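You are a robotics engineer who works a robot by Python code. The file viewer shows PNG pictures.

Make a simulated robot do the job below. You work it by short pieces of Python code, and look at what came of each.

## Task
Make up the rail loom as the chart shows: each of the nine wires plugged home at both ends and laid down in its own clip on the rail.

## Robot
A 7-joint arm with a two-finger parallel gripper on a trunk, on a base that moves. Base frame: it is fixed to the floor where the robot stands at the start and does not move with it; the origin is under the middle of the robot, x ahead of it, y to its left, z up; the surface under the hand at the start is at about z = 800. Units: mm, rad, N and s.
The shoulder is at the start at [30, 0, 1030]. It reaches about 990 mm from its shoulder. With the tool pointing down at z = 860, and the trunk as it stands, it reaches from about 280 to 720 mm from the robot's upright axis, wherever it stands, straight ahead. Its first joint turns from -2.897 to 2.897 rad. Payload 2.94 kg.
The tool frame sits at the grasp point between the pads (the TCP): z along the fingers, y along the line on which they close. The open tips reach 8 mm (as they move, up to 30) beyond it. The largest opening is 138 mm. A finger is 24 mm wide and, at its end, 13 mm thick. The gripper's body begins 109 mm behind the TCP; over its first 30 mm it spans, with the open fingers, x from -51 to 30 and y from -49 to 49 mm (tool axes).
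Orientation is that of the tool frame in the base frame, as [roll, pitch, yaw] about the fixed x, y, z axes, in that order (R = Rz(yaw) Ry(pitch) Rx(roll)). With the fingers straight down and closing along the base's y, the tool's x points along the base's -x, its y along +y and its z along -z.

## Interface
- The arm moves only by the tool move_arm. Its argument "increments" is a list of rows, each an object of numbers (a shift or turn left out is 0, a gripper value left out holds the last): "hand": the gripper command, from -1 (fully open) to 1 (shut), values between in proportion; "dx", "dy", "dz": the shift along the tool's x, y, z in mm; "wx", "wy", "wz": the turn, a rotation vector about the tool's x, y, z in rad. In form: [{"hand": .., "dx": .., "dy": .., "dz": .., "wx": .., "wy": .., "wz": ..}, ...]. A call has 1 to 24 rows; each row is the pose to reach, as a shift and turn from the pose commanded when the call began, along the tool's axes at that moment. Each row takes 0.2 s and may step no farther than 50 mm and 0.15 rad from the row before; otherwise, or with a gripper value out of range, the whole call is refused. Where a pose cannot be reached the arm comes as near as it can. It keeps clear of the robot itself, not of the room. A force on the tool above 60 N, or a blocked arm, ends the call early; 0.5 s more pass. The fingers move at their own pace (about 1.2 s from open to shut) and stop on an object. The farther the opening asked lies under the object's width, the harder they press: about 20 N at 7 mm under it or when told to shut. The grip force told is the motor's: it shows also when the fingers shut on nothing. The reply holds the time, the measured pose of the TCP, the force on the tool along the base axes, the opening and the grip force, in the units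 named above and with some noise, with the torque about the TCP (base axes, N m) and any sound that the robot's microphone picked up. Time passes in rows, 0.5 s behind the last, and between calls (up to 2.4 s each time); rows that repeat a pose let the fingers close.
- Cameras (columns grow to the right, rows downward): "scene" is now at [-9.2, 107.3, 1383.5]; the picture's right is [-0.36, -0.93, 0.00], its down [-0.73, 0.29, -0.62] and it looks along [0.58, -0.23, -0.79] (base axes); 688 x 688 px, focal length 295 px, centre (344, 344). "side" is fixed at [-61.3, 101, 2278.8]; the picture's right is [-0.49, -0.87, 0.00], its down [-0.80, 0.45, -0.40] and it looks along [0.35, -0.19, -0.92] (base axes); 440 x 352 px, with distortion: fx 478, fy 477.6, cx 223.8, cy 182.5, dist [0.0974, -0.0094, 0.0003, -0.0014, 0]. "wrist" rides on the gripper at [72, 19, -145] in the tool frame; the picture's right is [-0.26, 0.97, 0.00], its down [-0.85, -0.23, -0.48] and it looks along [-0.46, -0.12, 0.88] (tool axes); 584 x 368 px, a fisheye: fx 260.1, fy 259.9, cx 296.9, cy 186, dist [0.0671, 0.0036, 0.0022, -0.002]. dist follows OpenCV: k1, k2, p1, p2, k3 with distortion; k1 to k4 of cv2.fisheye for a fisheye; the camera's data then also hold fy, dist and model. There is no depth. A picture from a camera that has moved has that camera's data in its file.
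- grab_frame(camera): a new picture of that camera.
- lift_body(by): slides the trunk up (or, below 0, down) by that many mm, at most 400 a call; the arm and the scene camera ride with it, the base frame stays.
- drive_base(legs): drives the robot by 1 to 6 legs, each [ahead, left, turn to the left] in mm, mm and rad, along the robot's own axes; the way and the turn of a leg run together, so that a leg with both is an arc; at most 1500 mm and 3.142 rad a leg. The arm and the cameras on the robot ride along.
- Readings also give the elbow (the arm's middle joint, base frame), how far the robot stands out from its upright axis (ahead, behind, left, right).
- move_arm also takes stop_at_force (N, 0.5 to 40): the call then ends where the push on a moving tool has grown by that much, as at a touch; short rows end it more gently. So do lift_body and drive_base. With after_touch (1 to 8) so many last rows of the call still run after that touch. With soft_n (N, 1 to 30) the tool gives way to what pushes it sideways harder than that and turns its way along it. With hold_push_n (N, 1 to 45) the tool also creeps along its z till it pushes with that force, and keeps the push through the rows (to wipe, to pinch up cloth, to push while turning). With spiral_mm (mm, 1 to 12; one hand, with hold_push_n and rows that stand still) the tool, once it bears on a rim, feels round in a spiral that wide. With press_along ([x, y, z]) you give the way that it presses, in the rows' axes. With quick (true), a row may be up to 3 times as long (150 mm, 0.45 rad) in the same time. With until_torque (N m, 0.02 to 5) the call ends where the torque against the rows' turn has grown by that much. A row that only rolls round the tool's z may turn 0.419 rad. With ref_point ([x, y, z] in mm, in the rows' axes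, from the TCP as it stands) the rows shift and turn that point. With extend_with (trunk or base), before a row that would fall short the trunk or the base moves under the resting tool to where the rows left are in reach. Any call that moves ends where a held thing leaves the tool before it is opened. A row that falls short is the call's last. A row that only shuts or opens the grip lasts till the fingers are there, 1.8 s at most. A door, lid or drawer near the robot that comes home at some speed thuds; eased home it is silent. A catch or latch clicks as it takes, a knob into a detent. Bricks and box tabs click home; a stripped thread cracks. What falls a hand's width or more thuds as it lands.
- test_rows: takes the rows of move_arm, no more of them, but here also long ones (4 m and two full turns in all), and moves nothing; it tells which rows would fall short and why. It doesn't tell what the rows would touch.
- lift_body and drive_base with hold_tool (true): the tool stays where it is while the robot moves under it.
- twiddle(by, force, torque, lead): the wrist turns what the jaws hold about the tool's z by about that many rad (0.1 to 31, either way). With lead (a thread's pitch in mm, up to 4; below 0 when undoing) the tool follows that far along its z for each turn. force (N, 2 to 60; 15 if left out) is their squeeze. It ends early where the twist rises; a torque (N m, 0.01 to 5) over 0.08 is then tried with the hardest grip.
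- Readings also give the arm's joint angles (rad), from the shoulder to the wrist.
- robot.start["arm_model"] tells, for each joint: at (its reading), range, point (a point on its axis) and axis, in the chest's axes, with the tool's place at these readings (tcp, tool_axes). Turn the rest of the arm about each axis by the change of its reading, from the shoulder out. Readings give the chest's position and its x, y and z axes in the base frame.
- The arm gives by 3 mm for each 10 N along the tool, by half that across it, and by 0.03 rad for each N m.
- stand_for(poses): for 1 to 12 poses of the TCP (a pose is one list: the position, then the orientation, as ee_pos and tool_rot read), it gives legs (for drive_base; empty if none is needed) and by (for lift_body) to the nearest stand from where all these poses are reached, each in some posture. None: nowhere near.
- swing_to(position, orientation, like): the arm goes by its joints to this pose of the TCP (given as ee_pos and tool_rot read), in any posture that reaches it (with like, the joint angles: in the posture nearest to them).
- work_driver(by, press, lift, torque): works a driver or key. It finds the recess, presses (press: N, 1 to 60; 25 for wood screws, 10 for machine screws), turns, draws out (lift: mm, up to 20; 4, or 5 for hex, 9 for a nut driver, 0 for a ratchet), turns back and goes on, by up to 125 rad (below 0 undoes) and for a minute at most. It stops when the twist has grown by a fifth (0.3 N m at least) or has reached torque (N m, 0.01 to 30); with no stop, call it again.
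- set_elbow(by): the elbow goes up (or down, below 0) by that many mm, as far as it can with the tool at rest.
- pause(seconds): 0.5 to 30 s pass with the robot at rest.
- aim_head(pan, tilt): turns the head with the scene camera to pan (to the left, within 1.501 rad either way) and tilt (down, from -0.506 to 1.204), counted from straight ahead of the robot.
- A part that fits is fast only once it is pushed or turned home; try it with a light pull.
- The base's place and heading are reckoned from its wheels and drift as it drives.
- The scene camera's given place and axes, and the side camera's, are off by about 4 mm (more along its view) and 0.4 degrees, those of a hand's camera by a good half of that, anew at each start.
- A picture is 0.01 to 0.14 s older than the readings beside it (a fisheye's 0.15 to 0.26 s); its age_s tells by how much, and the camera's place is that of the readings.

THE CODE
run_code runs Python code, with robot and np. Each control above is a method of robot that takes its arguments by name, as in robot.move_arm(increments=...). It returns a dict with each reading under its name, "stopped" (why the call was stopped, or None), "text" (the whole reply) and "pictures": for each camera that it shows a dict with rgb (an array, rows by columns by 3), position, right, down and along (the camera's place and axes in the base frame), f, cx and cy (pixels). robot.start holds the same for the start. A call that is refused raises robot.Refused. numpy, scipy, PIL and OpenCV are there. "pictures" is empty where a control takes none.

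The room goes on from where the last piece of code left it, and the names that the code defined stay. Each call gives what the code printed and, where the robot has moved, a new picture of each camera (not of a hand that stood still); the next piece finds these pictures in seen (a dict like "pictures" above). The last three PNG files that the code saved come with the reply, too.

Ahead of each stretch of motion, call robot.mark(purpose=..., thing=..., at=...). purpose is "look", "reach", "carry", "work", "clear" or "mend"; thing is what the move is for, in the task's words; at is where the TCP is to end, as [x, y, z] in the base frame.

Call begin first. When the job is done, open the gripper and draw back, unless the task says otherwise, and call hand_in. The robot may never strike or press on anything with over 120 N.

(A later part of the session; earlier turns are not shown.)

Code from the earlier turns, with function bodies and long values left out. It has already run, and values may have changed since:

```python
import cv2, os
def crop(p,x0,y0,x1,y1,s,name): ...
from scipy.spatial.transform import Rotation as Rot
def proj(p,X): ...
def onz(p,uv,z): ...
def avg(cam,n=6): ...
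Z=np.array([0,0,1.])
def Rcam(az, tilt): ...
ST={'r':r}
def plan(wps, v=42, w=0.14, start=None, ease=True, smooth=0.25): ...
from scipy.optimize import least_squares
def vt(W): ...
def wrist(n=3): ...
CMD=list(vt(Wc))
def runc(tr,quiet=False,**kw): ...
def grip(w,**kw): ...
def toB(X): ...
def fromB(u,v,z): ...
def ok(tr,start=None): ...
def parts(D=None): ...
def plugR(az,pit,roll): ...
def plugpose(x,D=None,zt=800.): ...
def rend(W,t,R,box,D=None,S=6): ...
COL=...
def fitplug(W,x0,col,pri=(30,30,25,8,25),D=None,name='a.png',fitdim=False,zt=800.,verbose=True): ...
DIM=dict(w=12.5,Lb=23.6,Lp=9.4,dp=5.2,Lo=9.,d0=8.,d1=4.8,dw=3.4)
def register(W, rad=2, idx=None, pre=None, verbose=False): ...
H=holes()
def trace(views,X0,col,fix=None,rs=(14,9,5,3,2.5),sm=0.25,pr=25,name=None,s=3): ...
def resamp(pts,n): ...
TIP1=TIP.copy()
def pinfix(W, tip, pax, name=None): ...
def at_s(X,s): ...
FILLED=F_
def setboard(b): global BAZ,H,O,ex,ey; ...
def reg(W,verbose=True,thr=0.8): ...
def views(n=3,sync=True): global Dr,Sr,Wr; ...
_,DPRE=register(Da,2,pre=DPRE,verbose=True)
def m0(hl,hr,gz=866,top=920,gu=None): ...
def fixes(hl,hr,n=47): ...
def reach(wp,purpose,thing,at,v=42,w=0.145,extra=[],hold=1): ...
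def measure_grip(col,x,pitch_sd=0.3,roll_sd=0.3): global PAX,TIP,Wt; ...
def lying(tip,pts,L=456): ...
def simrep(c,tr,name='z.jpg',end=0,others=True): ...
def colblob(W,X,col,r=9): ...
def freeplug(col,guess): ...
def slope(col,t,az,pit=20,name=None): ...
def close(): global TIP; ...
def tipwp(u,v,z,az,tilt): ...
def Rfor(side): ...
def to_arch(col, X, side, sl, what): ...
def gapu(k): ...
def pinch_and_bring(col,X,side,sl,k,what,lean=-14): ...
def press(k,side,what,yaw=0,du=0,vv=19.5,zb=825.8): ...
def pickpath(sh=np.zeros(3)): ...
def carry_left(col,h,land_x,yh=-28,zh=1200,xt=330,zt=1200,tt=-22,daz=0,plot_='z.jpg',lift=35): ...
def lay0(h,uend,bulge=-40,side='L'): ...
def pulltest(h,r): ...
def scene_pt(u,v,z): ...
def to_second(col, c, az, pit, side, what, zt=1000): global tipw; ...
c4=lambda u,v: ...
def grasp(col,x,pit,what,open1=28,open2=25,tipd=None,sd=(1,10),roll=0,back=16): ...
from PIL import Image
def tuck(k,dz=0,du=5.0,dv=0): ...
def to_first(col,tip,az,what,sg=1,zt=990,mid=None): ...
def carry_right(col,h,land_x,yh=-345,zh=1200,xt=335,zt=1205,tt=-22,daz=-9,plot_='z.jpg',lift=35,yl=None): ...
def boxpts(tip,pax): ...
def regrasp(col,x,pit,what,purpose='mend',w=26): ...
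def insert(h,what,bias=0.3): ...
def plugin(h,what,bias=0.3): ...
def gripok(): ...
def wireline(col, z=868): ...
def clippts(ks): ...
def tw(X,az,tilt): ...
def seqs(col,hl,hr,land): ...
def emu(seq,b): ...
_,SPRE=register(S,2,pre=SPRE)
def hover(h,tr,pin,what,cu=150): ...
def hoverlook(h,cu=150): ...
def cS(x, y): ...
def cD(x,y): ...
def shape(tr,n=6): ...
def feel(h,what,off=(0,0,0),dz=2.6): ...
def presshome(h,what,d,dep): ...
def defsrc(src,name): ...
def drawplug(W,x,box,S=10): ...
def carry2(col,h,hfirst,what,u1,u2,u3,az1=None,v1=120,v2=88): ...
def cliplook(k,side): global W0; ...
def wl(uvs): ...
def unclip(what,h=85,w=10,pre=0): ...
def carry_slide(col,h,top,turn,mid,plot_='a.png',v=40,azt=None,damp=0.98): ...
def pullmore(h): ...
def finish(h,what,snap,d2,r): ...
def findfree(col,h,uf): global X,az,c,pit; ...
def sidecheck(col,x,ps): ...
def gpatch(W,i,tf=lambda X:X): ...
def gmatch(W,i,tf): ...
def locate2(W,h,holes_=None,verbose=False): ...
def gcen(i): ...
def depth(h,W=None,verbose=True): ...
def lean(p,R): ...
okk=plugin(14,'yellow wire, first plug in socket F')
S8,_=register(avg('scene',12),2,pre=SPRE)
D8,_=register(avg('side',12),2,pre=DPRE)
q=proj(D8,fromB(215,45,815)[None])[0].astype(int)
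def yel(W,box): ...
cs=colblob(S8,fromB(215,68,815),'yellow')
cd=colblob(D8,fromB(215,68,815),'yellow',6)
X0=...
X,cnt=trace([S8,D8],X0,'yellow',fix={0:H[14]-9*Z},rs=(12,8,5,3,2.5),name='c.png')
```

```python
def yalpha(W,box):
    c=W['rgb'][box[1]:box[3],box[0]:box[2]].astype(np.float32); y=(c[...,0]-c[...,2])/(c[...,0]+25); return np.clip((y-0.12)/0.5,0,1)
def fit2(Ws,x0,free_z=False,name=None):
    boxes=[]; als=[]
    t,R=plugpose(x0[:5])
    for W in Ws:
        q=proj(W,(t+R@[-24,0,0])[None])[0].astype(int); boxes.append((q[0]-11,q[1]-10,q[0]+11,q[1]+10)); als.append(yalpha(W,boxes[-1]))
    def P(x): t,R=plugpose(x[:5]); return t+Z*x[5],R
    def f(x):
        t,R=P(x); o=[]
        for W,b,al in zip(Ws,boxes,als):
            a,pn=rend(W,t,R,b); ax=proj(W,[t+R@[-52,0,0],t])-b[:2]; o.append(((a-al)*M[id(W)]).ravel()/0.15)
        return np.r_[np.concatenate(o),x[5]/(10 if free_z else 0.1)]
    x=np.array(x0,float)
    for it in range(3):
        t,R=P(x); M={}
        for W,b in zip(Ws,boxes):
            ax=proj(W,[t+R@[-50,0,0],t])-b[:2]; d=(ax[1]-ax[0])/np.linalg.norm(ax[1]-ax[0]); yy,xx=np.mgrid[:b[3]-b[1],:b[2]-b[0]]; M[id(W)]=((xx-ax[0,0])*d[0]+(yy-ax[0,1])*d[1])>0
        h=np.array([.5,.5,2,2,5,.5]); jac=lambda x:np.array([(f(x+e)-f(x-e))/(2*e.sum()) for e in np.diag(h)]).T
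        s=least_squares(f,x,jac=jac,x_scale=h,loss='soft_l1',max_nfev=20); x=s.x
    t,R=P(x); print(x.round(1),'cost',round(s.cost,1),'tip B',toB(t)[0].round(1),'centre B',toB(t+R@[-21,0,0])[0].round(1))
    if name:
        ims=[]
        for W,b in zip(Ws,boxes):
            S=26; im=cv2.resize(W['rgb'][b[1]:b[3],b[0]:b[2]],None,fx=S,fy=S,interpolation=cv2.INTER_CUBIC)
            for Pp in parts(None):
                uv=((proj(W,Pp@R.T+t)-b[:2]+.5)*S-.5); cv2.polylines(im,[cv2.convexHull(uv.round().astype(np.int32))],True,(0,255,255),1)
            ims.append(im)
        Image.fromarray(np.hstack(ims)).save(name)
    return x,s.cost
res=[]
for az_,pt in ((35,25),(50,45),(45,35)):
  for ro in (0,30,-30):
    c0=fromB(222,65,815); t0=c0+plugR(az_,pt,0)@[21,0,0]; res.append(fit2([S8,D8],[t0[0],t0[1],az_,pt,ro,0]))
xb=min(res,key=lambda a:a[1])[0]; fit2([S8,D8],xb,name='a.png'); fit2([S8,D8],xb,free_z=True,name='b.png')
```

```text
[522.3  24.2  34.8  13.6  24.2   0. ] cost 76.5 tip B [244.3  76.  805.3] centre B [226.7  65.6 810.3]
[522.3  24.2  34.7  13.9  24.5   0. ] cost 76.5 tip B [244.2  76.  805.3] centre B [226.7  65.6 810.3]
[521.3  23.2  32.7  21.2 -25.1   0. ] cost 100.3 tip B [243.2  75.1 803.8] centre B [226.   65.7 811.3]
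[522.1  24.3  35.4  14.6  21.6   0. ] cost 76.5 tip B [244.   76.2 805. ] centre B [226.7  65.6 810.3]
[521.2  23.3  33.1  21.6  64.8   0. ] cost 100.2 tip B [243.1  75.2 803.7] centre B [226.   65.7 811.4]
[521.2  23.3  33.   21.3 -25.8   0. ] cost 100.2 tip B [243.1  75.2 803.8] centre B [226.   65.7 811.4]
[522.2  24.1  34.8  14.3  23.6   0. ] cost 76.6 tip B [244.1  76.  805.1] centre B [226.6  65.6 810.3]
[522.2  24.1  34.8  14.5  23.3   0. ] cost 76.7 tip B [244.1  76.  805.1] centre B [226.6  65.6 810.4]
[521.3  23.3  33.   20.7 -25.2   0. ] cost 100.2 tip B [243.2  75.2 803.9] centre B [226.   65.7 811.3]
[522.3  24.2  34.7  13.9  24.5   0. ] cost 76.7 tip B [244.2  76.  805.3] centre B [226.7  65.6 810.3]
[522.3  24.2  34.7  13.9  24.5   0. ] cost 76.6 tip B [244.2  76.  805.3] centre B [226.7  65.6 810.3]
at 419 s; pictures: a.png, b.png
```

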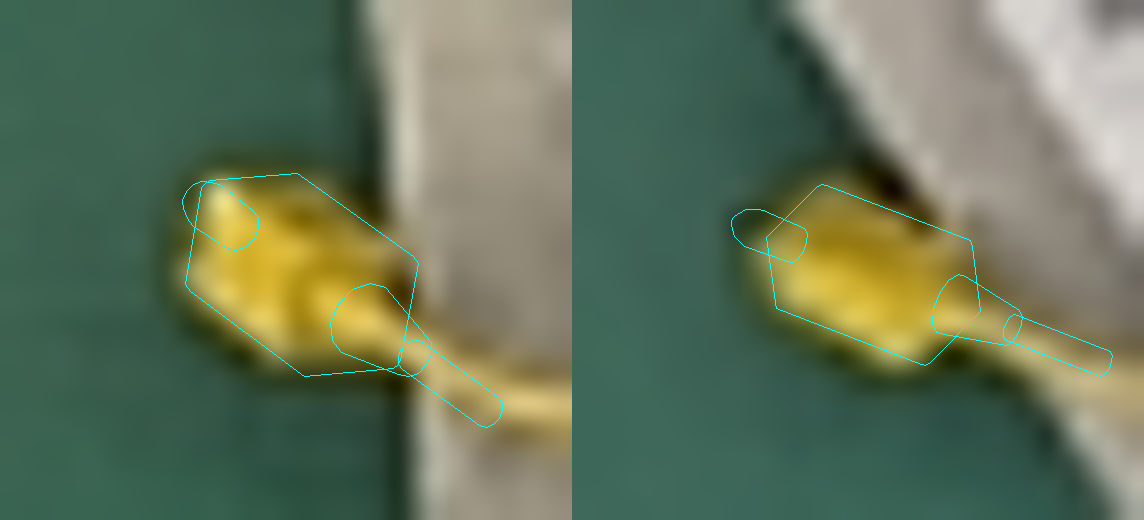

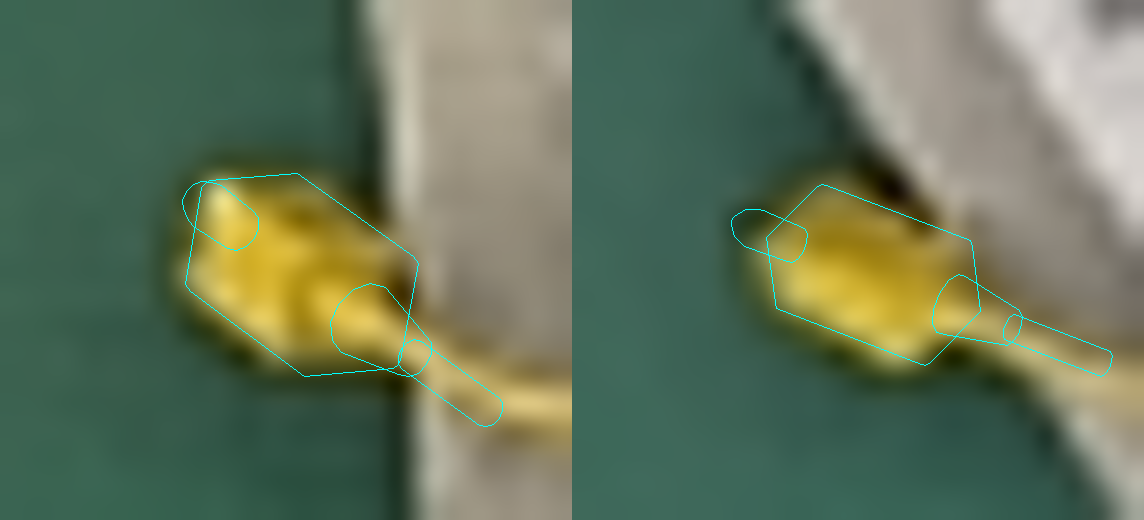

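```python
c=fromB(225,65,813)
out=to_second('yellow',c,37,30,'L','yellow wire, second plug'); print(out[2], ST['r']['elbow'])
crop(Wr,200,70,400,290,5,'a.png')
```

```text
t 425.8 p [491.6   1.1 889.1] z [ 0.2   0.16 -0.97] x [0.77 0.58 0.26] F [-0.4, -0.2, -0.4] T [0.02, -0.01, 0.02] w 32.3 ff 0.0 q [-0.73  0.45 -0.59  1.86  0.55  0.73  2.33] stop None
   >> joints allow a turn about the tool's z of: [1.047, -6.283]
   vt [491.08   1.69 888.36] err [ 1.84  1.7  -0.92] rot err mrad [ 3.  4. -3.]
reg [8, 16] [-0.93  0.9   0.28] [-1.13 -0.73 -0.76] [0. 0.]
plug tip [524.54  20.47 805.26] az,pitch,roll [ 24.48  15.47 -37.49] dims [] cost 0.46
[524.54  20.47  24.48  15.47 -37.49] [137.4, -48.4, 1333.9]
at 426 s; pictures: scene, wrist, side, b.png, a.png
```

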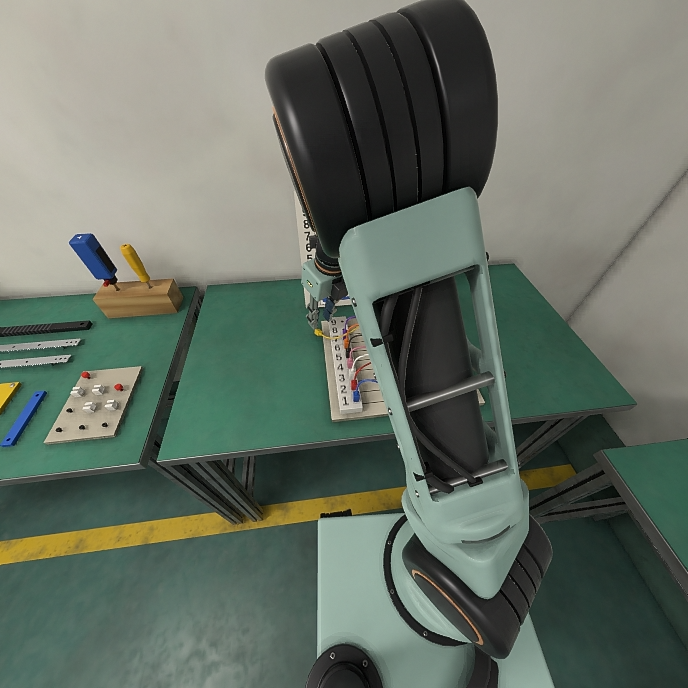

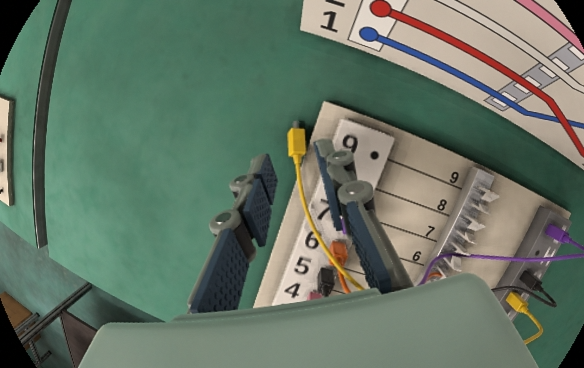

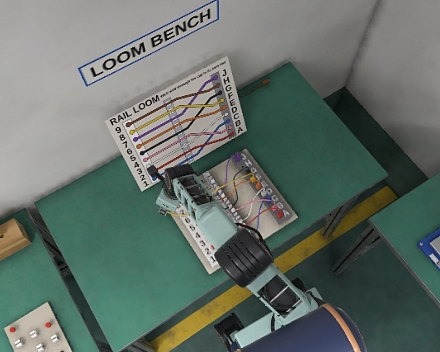

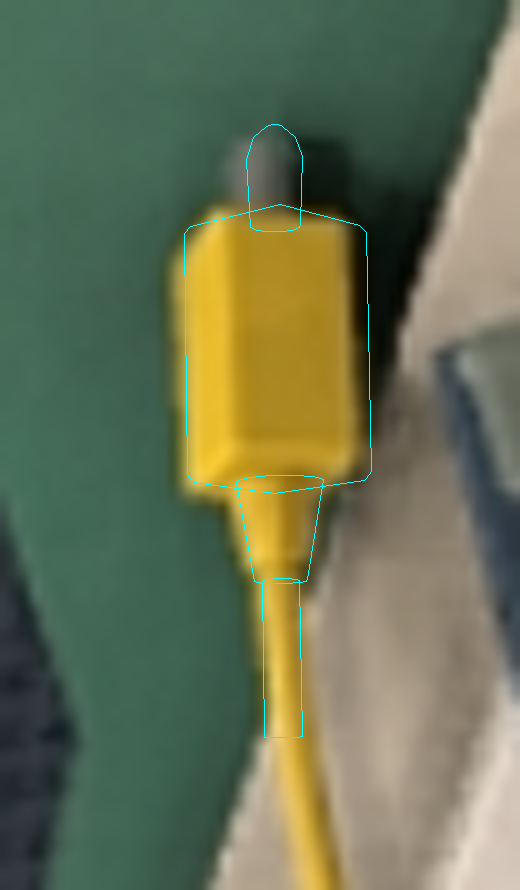

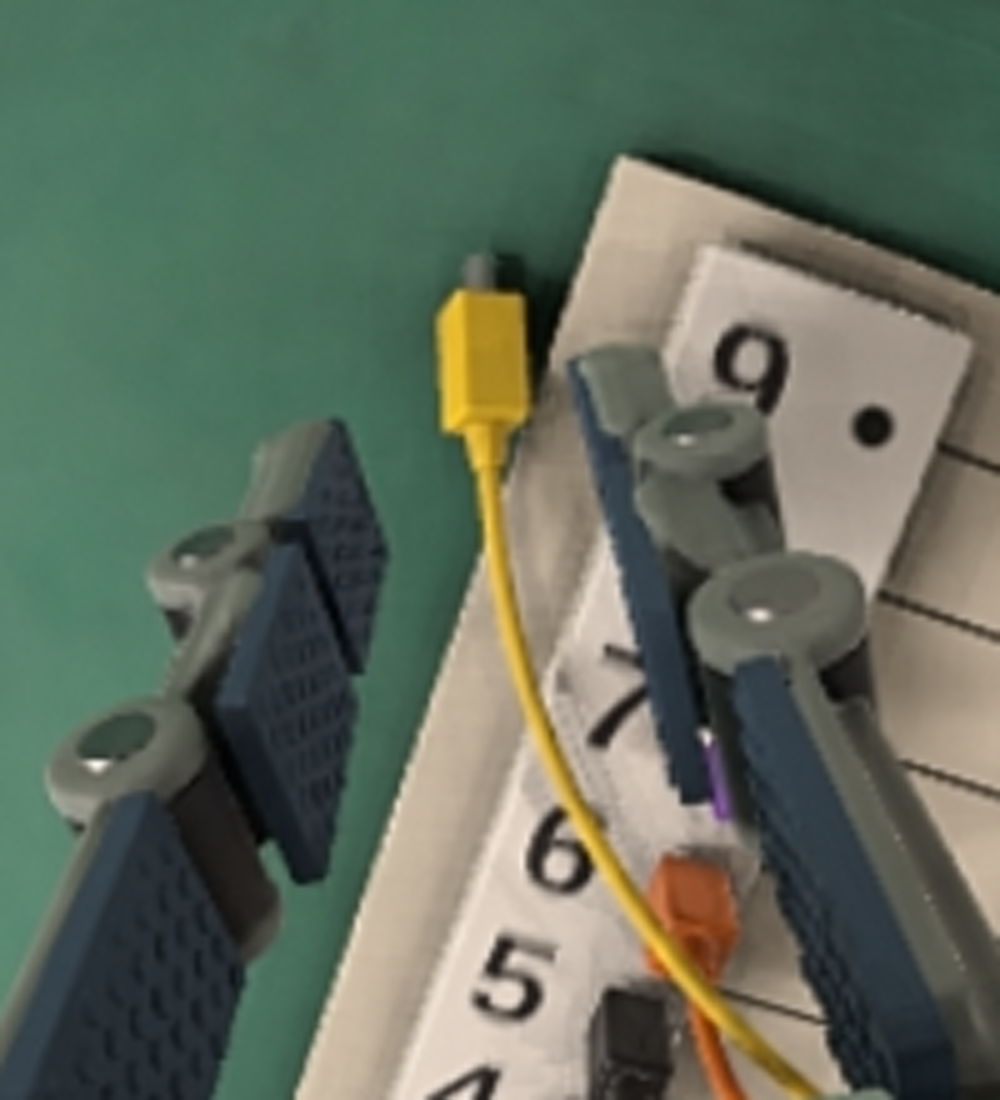

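```python
def fit3(Ws,x0,name=None,hw=(11,11,24)):
    boxes=[]; als=[]; t,R=plugpose(x0[:5])
    for W,h_ in zip(Ws,hw):
        q=proj(W,(t+R@[-28,0,0])[None])[0].astype(int); boxes.append((q[0]-h_,q[1]-h_,q[0]+h_,q[1]+h_+(8 if h_>15 else 0)))
        c=W['rgb'][boxes[-1][1]:boxes[-1][3],boxes[-1][0]:boxes[-1][2]].astype(np.float32); y=(c[...,0]+0.3*c[...,1]-1.3*c[...,2]); als.append(np.clip((y-(20 if h_<15 else 25))/(130 if h_<15 else 120),0,1))
    def P(x): t,R=plugpose(x[:5]); return t+Z*x[5],R
    def f(x):
        t,R=P(x); o=[]
        for i,(W,b,al) in enumerate(zip(Ws,boxes,als)):
            a,pn=rend(W,t+(np.r_[x[6:8],0] if i<2 else 0),R,b); o.append(((a-al)*M[i]).ravel()/0.15)
        return np.r_[np.concatenate(o),x[5]/0.2,x[6:8]/0.4]
    x=np.array(x0,float)
    for it in range(3):
        t,R=P(x); M=[]
        for W,b in zip(Ws,boxes):
            ax=proj(W,[t+R@[-52,0,0],t])-b[:2]; d=(ax[1]-ax[0])/np.linalg.norm(ax[1]-ax[0]); yy,xx=np.mgrid[:b[3]-b[1],:b[2]-b[0]]; a,pn=rend(W,t,R,b)
            M.append((((xx-ax[0,0])*d[0]+(yy-ax[0,1])*d[1])>0)&(cv2.dilate((a>0.3).astype(np.uint8),np.ones((7,7),np.uint8))>0))
        h=np.array([.4,.4,1.5,2,4,.5,.4,.4]); jac=lambda x:np.array([(f(x+e)-f(x-e))/(2*e.sum()) for e in np.diag(h)]).T
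        s=least_squares(f,x,jac=jac,x_scale=h,loss='soft_l1',max_nfev=20); x=s.x
    t,R=P(x); print(x.round(1),'cost',round(s.cost,1),'tip B',toB(t)[0].round(1),'centre B',toB(t+R@[-21,0,0])[0].round(1))
    if name:
        ims=[]
        for i,(W,b) in enumerate(zip(Ws,boxes)):
            S=616//(b[3]-b[1]); im=cv2.resize(W['rgb'][b[1]:b[3],b[0]:b[2]],None,fx=S,fy=S,interpolation=cv2.INTER_CUBIC); tt=t+(np.r_[x[6:8],0] if i<2 else 0)
            for Pp in parts(None):
                uv=((proj(W,Pp@R.T+tt)-b[:2]+.5)*S-.5); cv2.polylines(im,[cv2.convexHull(uv.round().astype(np.int32))],True,(0,255,255),1)
            if i==2:
                w=6.25; C=np.array([[xx,a*w,bb*w] for xx in (-9.4,-33) for a,bb in ((1,1),(1,-1),(-1,-1),(-1,1))])@R.T+tt; uv=((proj(W,C)-b[:2]+.5)*S-.5).round().astype(int)
                for k in range(4): cv2.line(im,tuple(map(int,uv[k])),tuple(map(int,uv[k+4])),(255,0,0),1); cv2.line(im,tuple(map(int,uv[k+4])),tuple(map(int,uv[(k+1)%4+4])),(255,0,0),1)
            ims.append(im[:616])
        Image.fromarray(np.hstack(ims)).save(name)
    return x,s.cost
res=[fit3([S8,D8,Wr],[523,21,27,pt,ro,0,0,0]) for pt in (15,25,35) for ro in (25,40)]
xb=min(res,key=lambda a:a[1])[0]; fit3([S8,D8,Wr],xb,name='a.png')
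for z in (808,810,812,815): print(z,toB(onz(Wr,np.array([200+622/5,70+157/5]),z)), toB(onz(S8,np.array([304+306/18,313+148/18]),z)))
```

```text
[521.8  21.9  28.3  26.9  27.7  -0.   -0.8   0. ] cost 84.6 tip B [243.6  73.7 802.6] centre B [226.5  66.  812.1]
[521.8  21.9  28.3  26.9  27.7  -0.   -0.8   0. ] cost 84.4 tip B [243.6  73.7 802.5] centre B [226.5  66.  812. ]
[521.8  21.9  28.3  26.9  27.7  -0.   -0.8   0. ] cost 84.1 tip B [243.6  73.7 802.6] centre B [226.5  66.  812.1]
[521.8  21.8  28.3  27.1  27.6  -0.   -0.8   0. ] cost 83.4 tip B [243.6  73.7 802.5] centre B [226.5  66.  812.1]
[521.8  21.8  28.2  26.8  27.6  -0.   -0.8   0. ] cost 84.0 tip B [243.6  73.7 802.6] centre B [226.5  66.  812. ]
[521.8  21.9  28.2  26.8  27.6  -0.   -0.8   0. ] cost 84.1 tip B [243.6  73.7 802.6] centre B [226.5  66.  812. ]
[521.8  21.8  28.3  27.1  27.6  -0.   -0.8   0. ] cost 83.4 tip B [243.6  73.7 802.5] centre B [226.5  66.  812.1]
808 [[269.38  53.67 808.  ]] [[269.03  54.57 808.  ]]
810 [[269.22  53.68 810.  ]] [[266.98  54.62 810.  ]]
812 [[269.05  53.7  812.  ]] [[264.94  54.67 812.  ]]
815 [[268.81  53.72 815.  ]] [[261.86  54.74 815.  ]]
at 426 s; pictures: a.png
```

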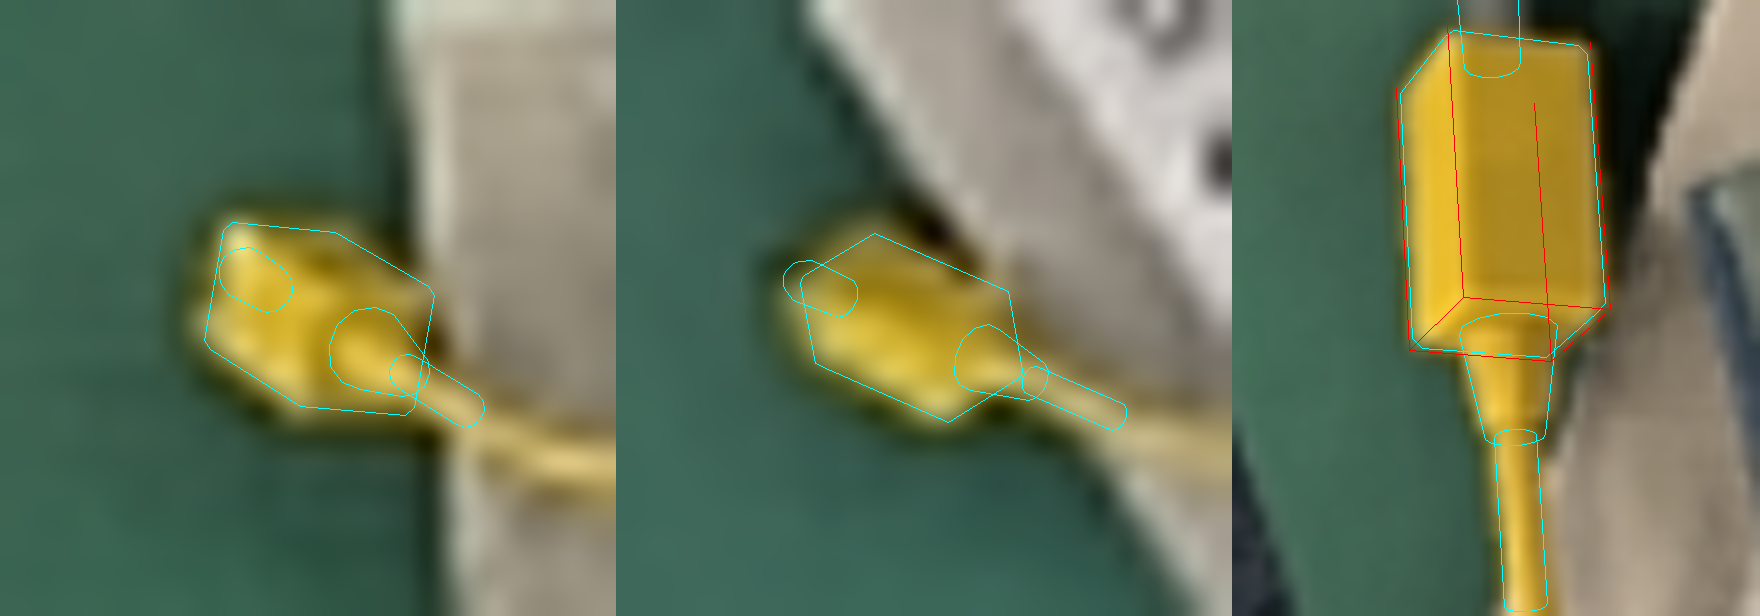

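```python
p,R=vt(Wr)
def ontool(uv,xv):
    a=onz(Wr,np.array(uv,float),800.); c0=Wr['position']; A=R.T@(c0-p); B=R.T@(a-p); s=(xv-A[0])/(B[0]-A[0]); return A+s*(B-A)
for nm,uv in dict(disc=(700,437),discout=(767,432),discin=(634,440),tipin=(570,362),tipout=(657,347),disc2=(776,603),disc2out=(865,598),ldisc=(200,553),ldiscout=(147,572),ltipin=(335,420),ltipout=(275,440)).items():
    print(nm,ontool((200+uv[0]/5-.4,70+uv[1]/5-.4),12.).round(1))
tP,RP=plugpose(xb[:5])
def fingerpts(w):
    P=[[x,s*(w/2+y),29.5] for x in (-12,12) for s in (-1,1) for y in (0,13)]
    P+=[[x,s*(w/2+11+8*np.cos(a)),3+8*np.sin(a)] for x in (-13,13) for s in (-1,1) for a in np.radians([0,30,60])]
    return np.array(P,float)
for ro in (3,0,-8):
    Rg=Rot.from_rotvec(RP[:,0]*np.radians(ro)).as_matrix()@Rcam(xb[2],45-xb[3]); pg=tP-Rg@TIP1; B=toB(pg+fingerpts(23)@Rg.T)
    print(ro,'over board',B[(B[:,1]<55)&(B[:,1]>37)][:,2].min().round(1),'over strip',B[B[:,1]<=38].round(0).tolist(),'lowest',B[:,2].min().round(1))
```

```text
disc [12.  29.3 -8.2]
discout [ 12.   36.5 -11.2]
discin [12.  21.9 -4.6]
tipin [12.  16.2 27.8]
tipout [12.  28.3 25.2]
disc2 [ 12.   30.3 -47.1]
disc2out [ 12.   37.6 -49.7]
ldisc [ 12.  -31.9  -5.8]
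ldiscout [ 12.  -38.6  -7.4]
ltipin [ 12.  -18.3  28.9]
ltipout [ 12.  -27.2  27.2]
3 over board 810.5 over strip [[222.0, 29.0, 835.0], [223.0, 31.0, 831.0], [222.0, 34.0, 829.0]] lowest 810.5
0 over board 811.7 over strip [[222.0, 30.0, 837.0], [223.0, 32.0, 833.0], [223.0, 35.0, 830.0]] lowest 811.7
-8 over board 813.3 over strip [[223.0, 33.0, 840.0], [224.0, 34.0, 836.0], [224.0, 37.0, 833.0]] lowest 808.8
at 426 s; pictures: none, as the robot has not moved
```

```python
Rg=Rcam(xb[2],45-xb[3]); pg=tP-Rg@TIP1+0.5*Z
robot.mark(purpose='reach',thing='yellow wire, second plug',at=pg.round().tolist())
tr=plan([(pg-16*Rg[:,2],Rg,27)],start=tuple(CMD),v=16,w=0.1,ease=False)+[(pg-s*Rg[:,2],Rg,25) for s in (11,7,3.5,0)]
print(ok(tr)[0]); r=runc(tr+[tr[-1]],stop_at_force=5)
W=reg(wrist(4)); p,R=vt(W); x1=fitplug(W,xb[:5],'yellow',pri=(30,30,3,2,3),name='b.png'); print('tip in tool',R.T@(x1[0]-p)); crop(W,240,90,360,220,7,'a.png'); Wt=W
```

```text
True
t 428.2 p [499.8   9.3 845.8] z [ 0.28  0.14 -0.95] x [0.84 0.44 0.31] F [1.1, -0.8, 0.3] T [0.01, 0.0, 0.02] w 25.2 ff 0.0 q [-0.74  0.51 -0.56  1.93  0.67  0.54  2.39] stop None
   >> joints allow a turn about the tool's z of: [0.873, -6.283]
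   vt [498.8   10.2  846.94] err [-0.66  1.12  2.96] rot err mrad [-0. -6. -7.]
reg [7, 8] [-0.04  1.05  0.6 ] [-0.89 -0.2   0.17] [0.  0.1]
plug tip [522.59  20.26 801.96] az,pitch,roll [25.95 29.53 26.58] dims [] cost 0.48
tip in tool [11.44  0.94 50.68]
at 428 s; pictures: scene, wrist, side, b.png, a.png
```

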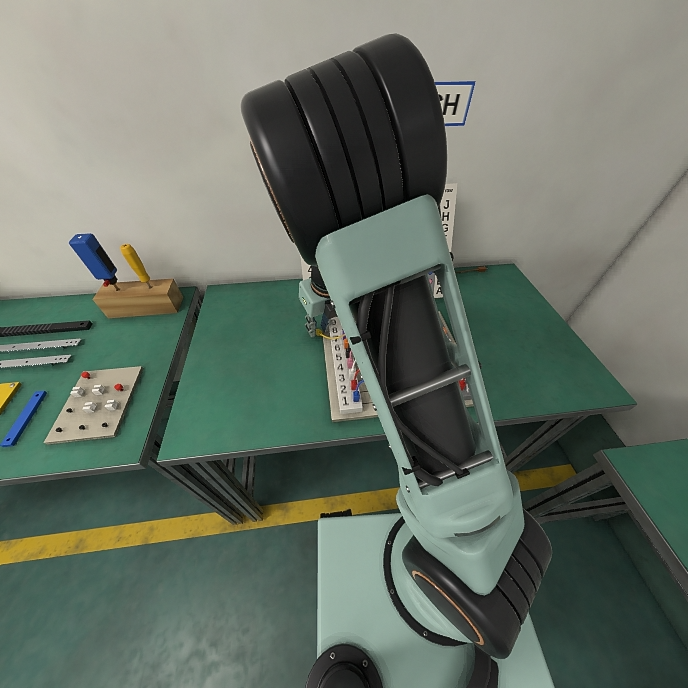

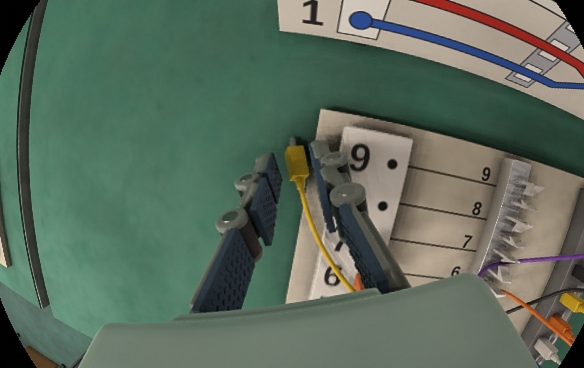

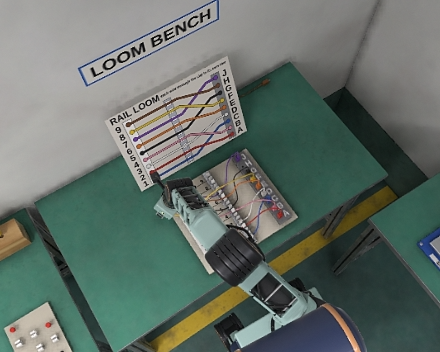

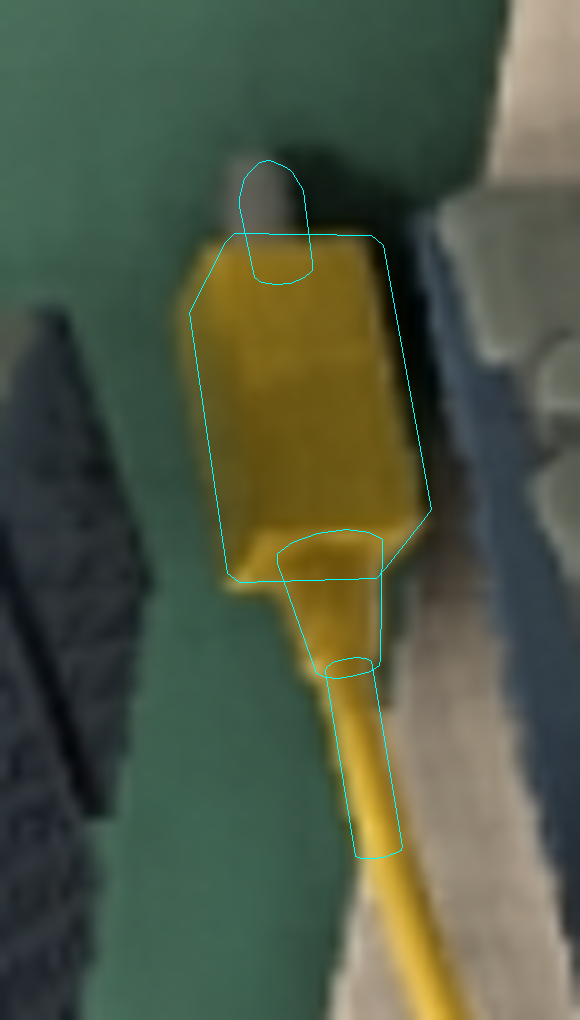

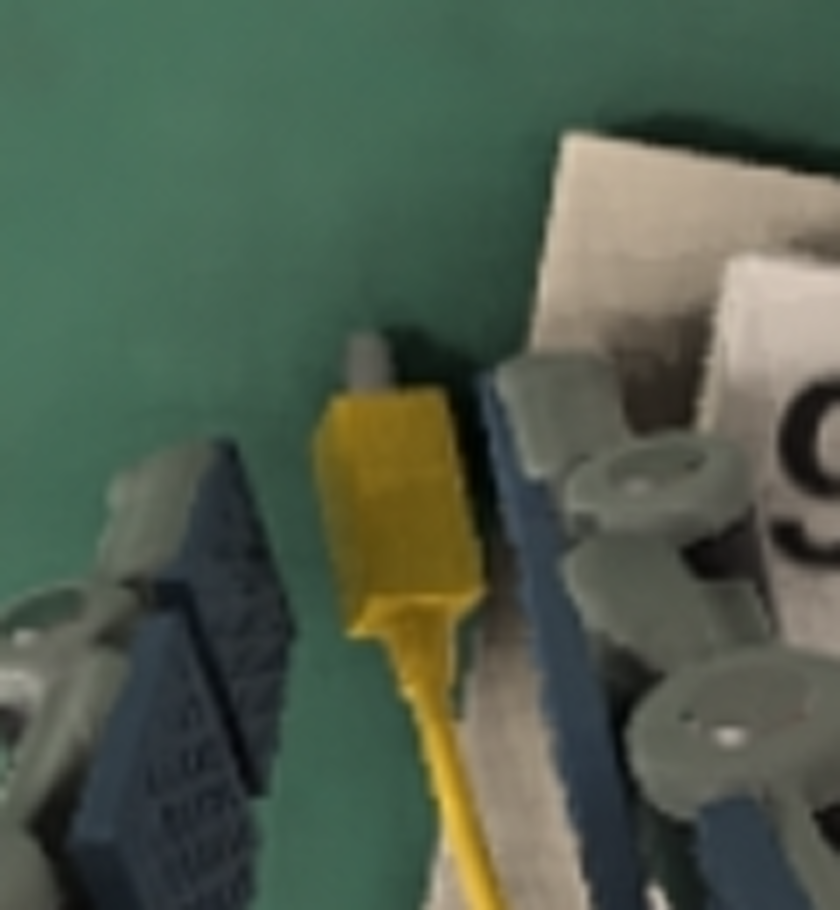

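```python
r=runc([(CMD[0]-3.0*Z,CMD[1],22)],stop_at_force=5,quiet=True); print(r['ft_force'],r['stopped'])
W=reg(wrist(4)); p,R=vt(W); TIP=R.T@(tP-p); PAX=R.T@RP[:,0]; print(TIP,PAX,toB(p+fingerpts(22)[:8]@R.T)[:,2].min())
r=grip(0); W=reg(wrist(4)); crop(W,240,90,360,220,7,'a.png'); Wt=W
```

```text
[-0.3, 1.2, 3.5] None
reg [7, 8] [0.58 1.52 0.36] [-1.22  0.44  0.14] [0.1 0.1]
[11.55 -0.83 47.31] [ 0.7  -0.01  0.71] 811.951057552212
t 429.7 p [499.7  10.1 842.2] z [ 0.28  0.14 -0.95] x [0.84 0.44 0.31] F [-0.3, 0.1, 1.7] T [0.01, 0.03, -0.01] w 13.5 ff 19.3 q [-0.73  0.52 -0.55  1.93  0.67  0.53  2.39] stop None
   >> mean force: [-0.17, 0.14, 1.57]
   >> joints allow a turn about the tool's z of: [0.873, -6.283]
   vt [499.48  11.44 843.06] err [0.01 2.36 2.09] rot err mrad [-1. -8. -9.]
reg [7, 8] [0.3  1.19 0.18] [-1.09  0.26 -0.  ] [0. 0.]
at 430 s; pictures: scene, wrist, side, a.png
```

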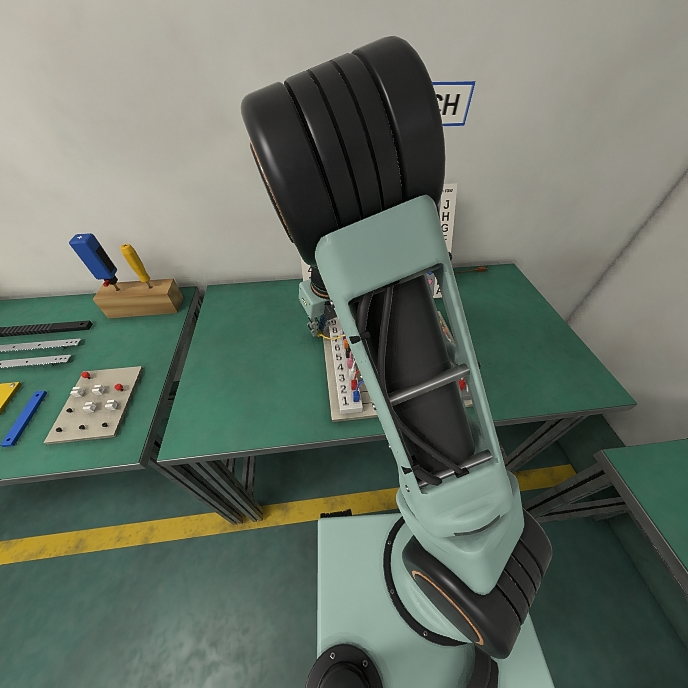

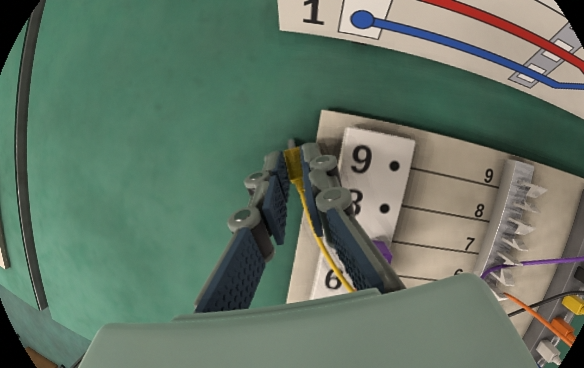

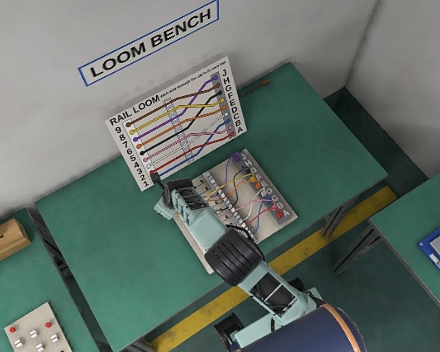

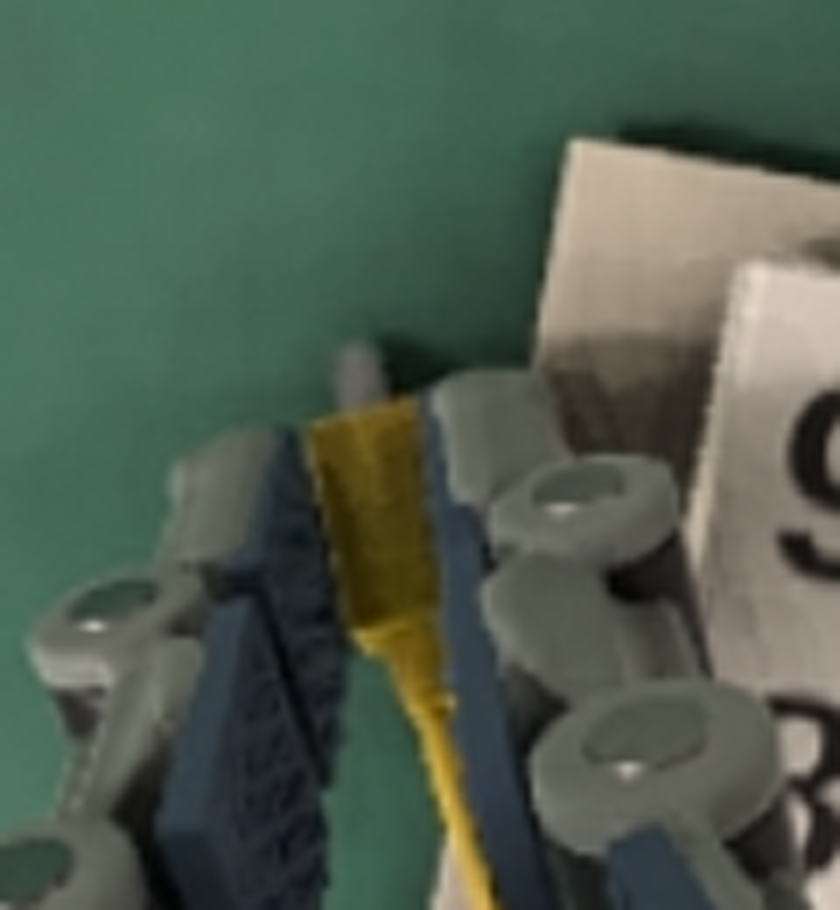

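```python
PAX=np.array([0.7,0,0.712]); PAX/=np.linalg.norm(PAX); TIP[1]=-0.6
TIP=pinfix(Wt,TIP,PAX); CMD[0],CMD[1]=vt(Wt); print(TIP,gripok())
def drawheld(W,name,box=(270,125,325,200),S=13):
    p,R=vt(W); t=p+R@TIP; Rp=R@np.c_[PAX,np.cross([-PAX[2],0,PAX[0]],PAX),[-PAX[2],0,PAX[0]]]
    im=cv2.resize(W['rgb'][box[1]:box[3],box[0]:box[2]],None,fx=S,fy=S,interpolation=cv2.INTER_CUBIC); im=np.clip(im.astype(float)*1.5,0,255).astype(np.uint8)
    for Pp in parts(None):
        uv=((proj(W,Pp@Rp.T+t)-box[:2]+.5)*S-.5); cv2.polylines(im,[cv2.convexHull(uv.round().astype(np.int32))],True,(0,255,255),1)
    w=6.25; C=np.array([[xx,a*w,bb*w] for xx in (-9.4,-33) for a,bb in ((1,1),(1,-1),(-1,-1),(-1,1))])@Rp.T+t; uv=((proj(W,C)-box[:2]+.5)*S-.5).round().astype(int)
    for k in range(4): cv2.line(im,tuple(map(int,uv[k+4])),tuple(map(int,uv[(k+1)%4+4])),(255,0,0),1)
    Image.fromarray(im).save(name)
drawheld(Wt,'a.png'); print(toB(CMD[0]+CMD[1]@TIP))
```

```text
pin px shift along,across 1.0 -0.97 width px 6.8 -> [12.35 -1.3  47.48]
[12.35 -1.3  47.48] True
[[244.07  74.71 801.85]]
at 430 s; pictures: a.png
```

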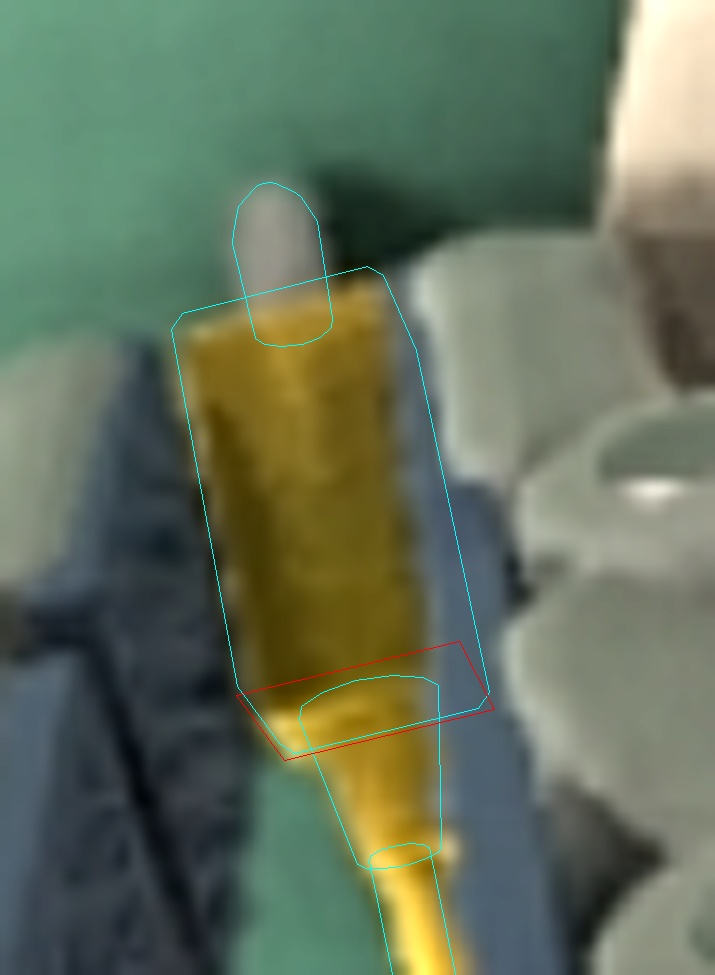

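```python
TIP=np.array([12.0,-1.1,47.3])
r=carry2('yellow',7,14,'yellow wire, second plug to socket 8',230,200,198,v1=90,v2=84)
if r: drawheld(Wr,'c.png')
```

```text
[np.float64(330.0), np.float64(338.0), np.float64(316.0), np.float64(266.0), np.float64(241.0), np.float64(238.0)]
t 433.7 p [493.9 -31.2 888.5] z [ 0.05 -0.69 -0.72] x [-0.05  0.72 -0.69] F [1.0, -0.3, 0.4] T [-0.01, -0.02, 0.03] w 13.5 ff 19.8 q [-0.93  0.86 -0.58  1.39 -0.28  1.31  2.07] stop None
   >> joints allow a turn about the tool's z of: [1.745, -5.585]
   vt [493.68 -28.89 888.47] err [0.83 0.54 0.63] rot err mrad [ 6.  3. -3.]
reg [7, 8] [-0.51 -0.33 -0.64] [ 0.51 -0.52 -0.26] [0.1 0.1]
shift [-1.04 -1.32  0.38] {'g2': 0.3, 'g3': 0.1, 'g4': 0.1, 'g5': 0.1, 'g6': 0.0, 'g7': 0.0, 'g8': 0.1, 'h7': 0.0, 'h8': 0.0}
[ -1.67  -2.12 -15.1 ]
at 434 s; pictures: scene, wrist, side, a.png, b.png, c.png
```

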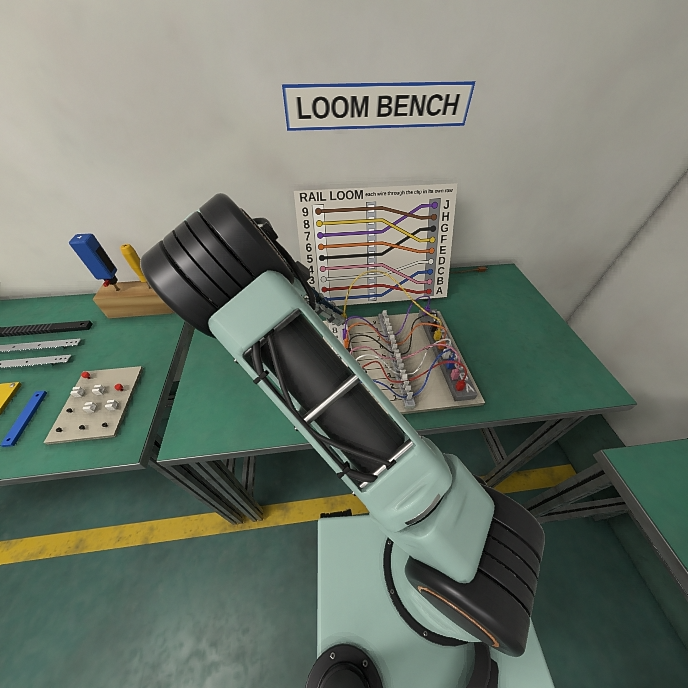

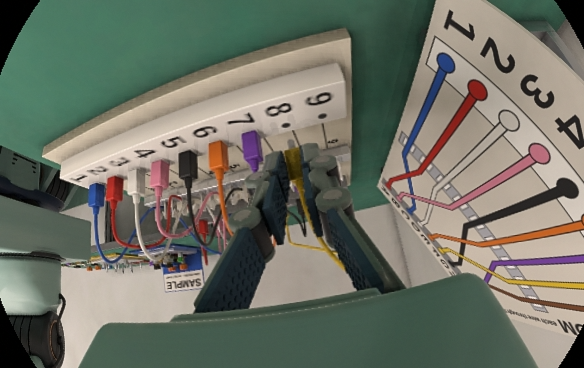

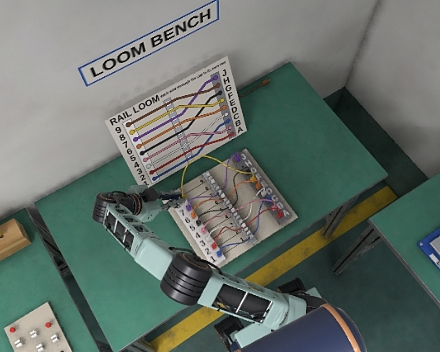

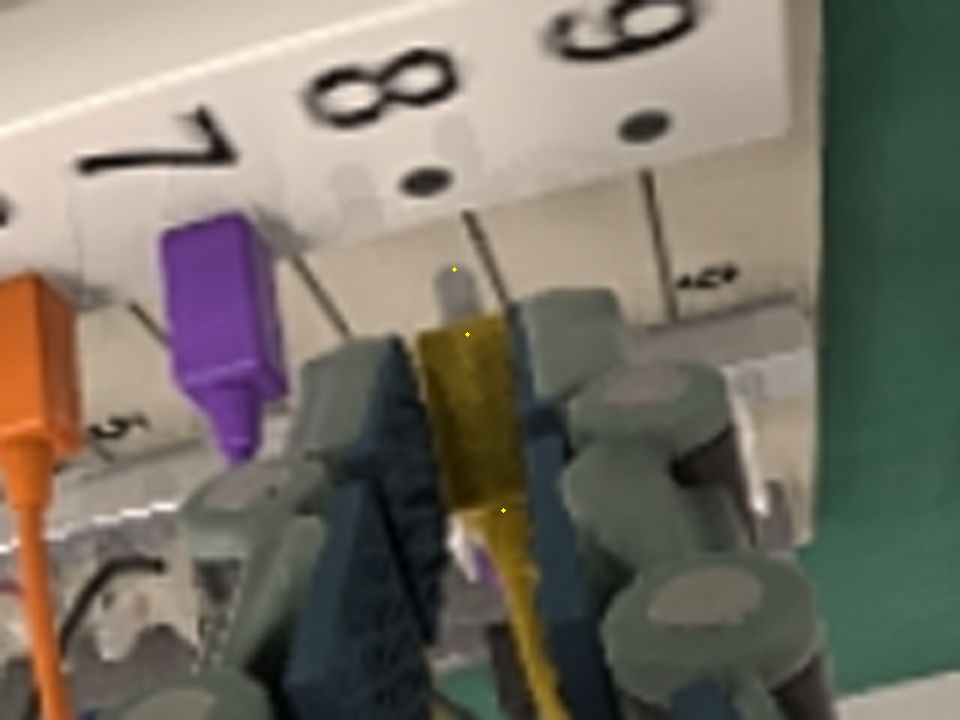

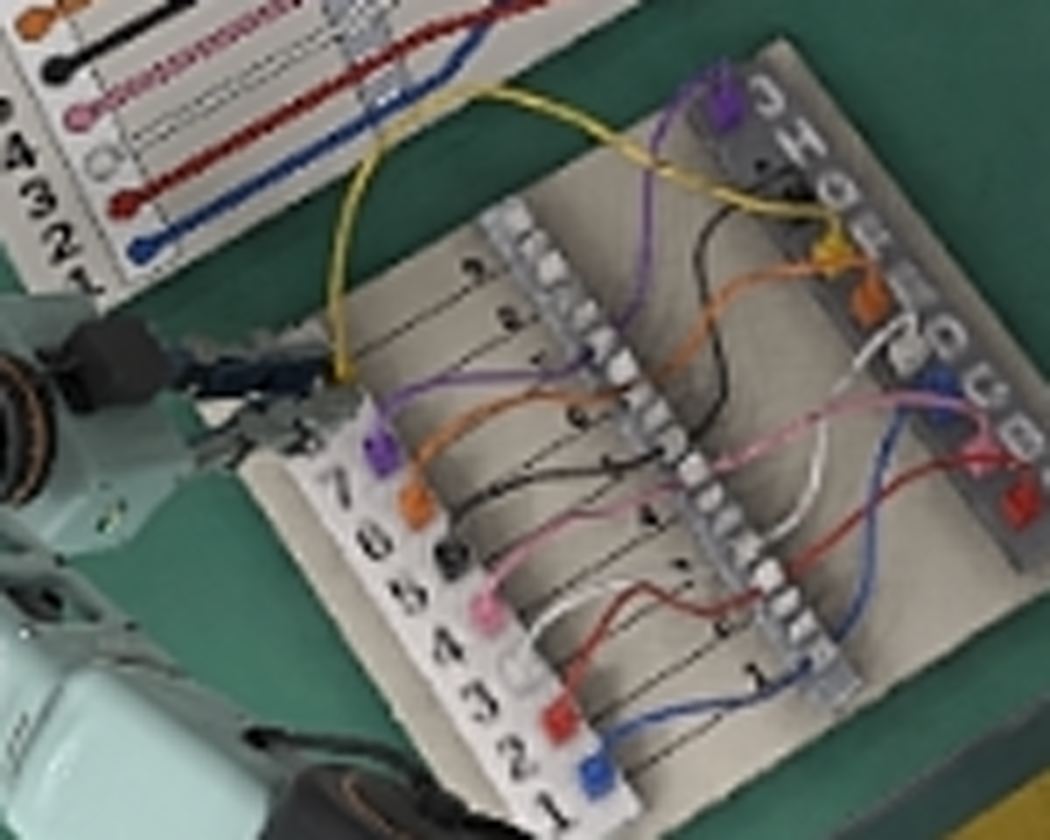

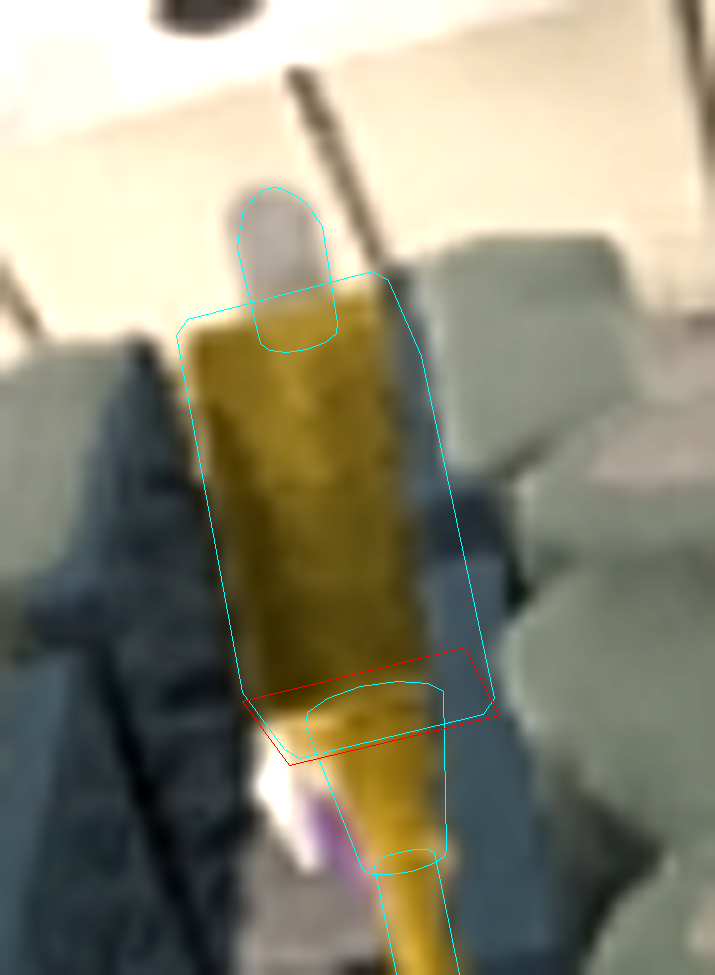

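```python
TIP=np.array([12.2,-1.25,47.3])
okk=plugin(7,'yellow wire, second plug in socket 8'); print(okk, FILLED)
```

```text
d [ -1.53  -1.95 -14.96]
d1 [ 1.57  0.08 -2.82]
in [0.4, 0.4, 3.9] [-0.08  0.43  2.94]
t 437.8 p [492.9 -32.9 864.4] z [ 0.05 -0.71 -0.71] x [-0.04  0.7  -0.71] F [-0.1, 1.2, 17.6] T [-0.48, -0.07, -0.04] w 13.5 ff 19.9 q [-0.93  0.91 -0.58  1.4  -0.28  1.27  2.1 ] stop None
   >> joints allow a turn about the tool's z of: [1.745, -5.585]
   >> heard: snap
   vt [491.29 -29.62 864.03] err [-2.28  1.15  5.64] rot err mrad [-16.  -6.  -3.]
snap True depth [0.08 0.46 9.61]
pull [0.9, -1.0, -4.6] depth [ 0.2  -0.56  9.54]
t 440.4 p [490.7   4.3 904.4] z [ 0.04 -0.69 -0.72] x [-0.05  0.72 -0.69] F [-0.1, -0.2, -0.1] T [-0.02, 0.03, 0.03] w 23.1 ff 0.2 q [-0.95  0.88 -0.57  1.3  -0.26  1.4   2.08] stop None
   >> joints allow a turn about the tool's z of: [1.745, -5.585]
   vt [490.11   6.61 905.51] err [-0.97 -0.85 -0.24] rot err mrad [4. 0. 0.]
reg: too few holes
True {0, 1, 2, 3, 4, 5, 6, 7, 9, 10, 11, 12, 13, 14, 15, 17}
at 440 s; pictures: scene, wrist, side, a.png
```

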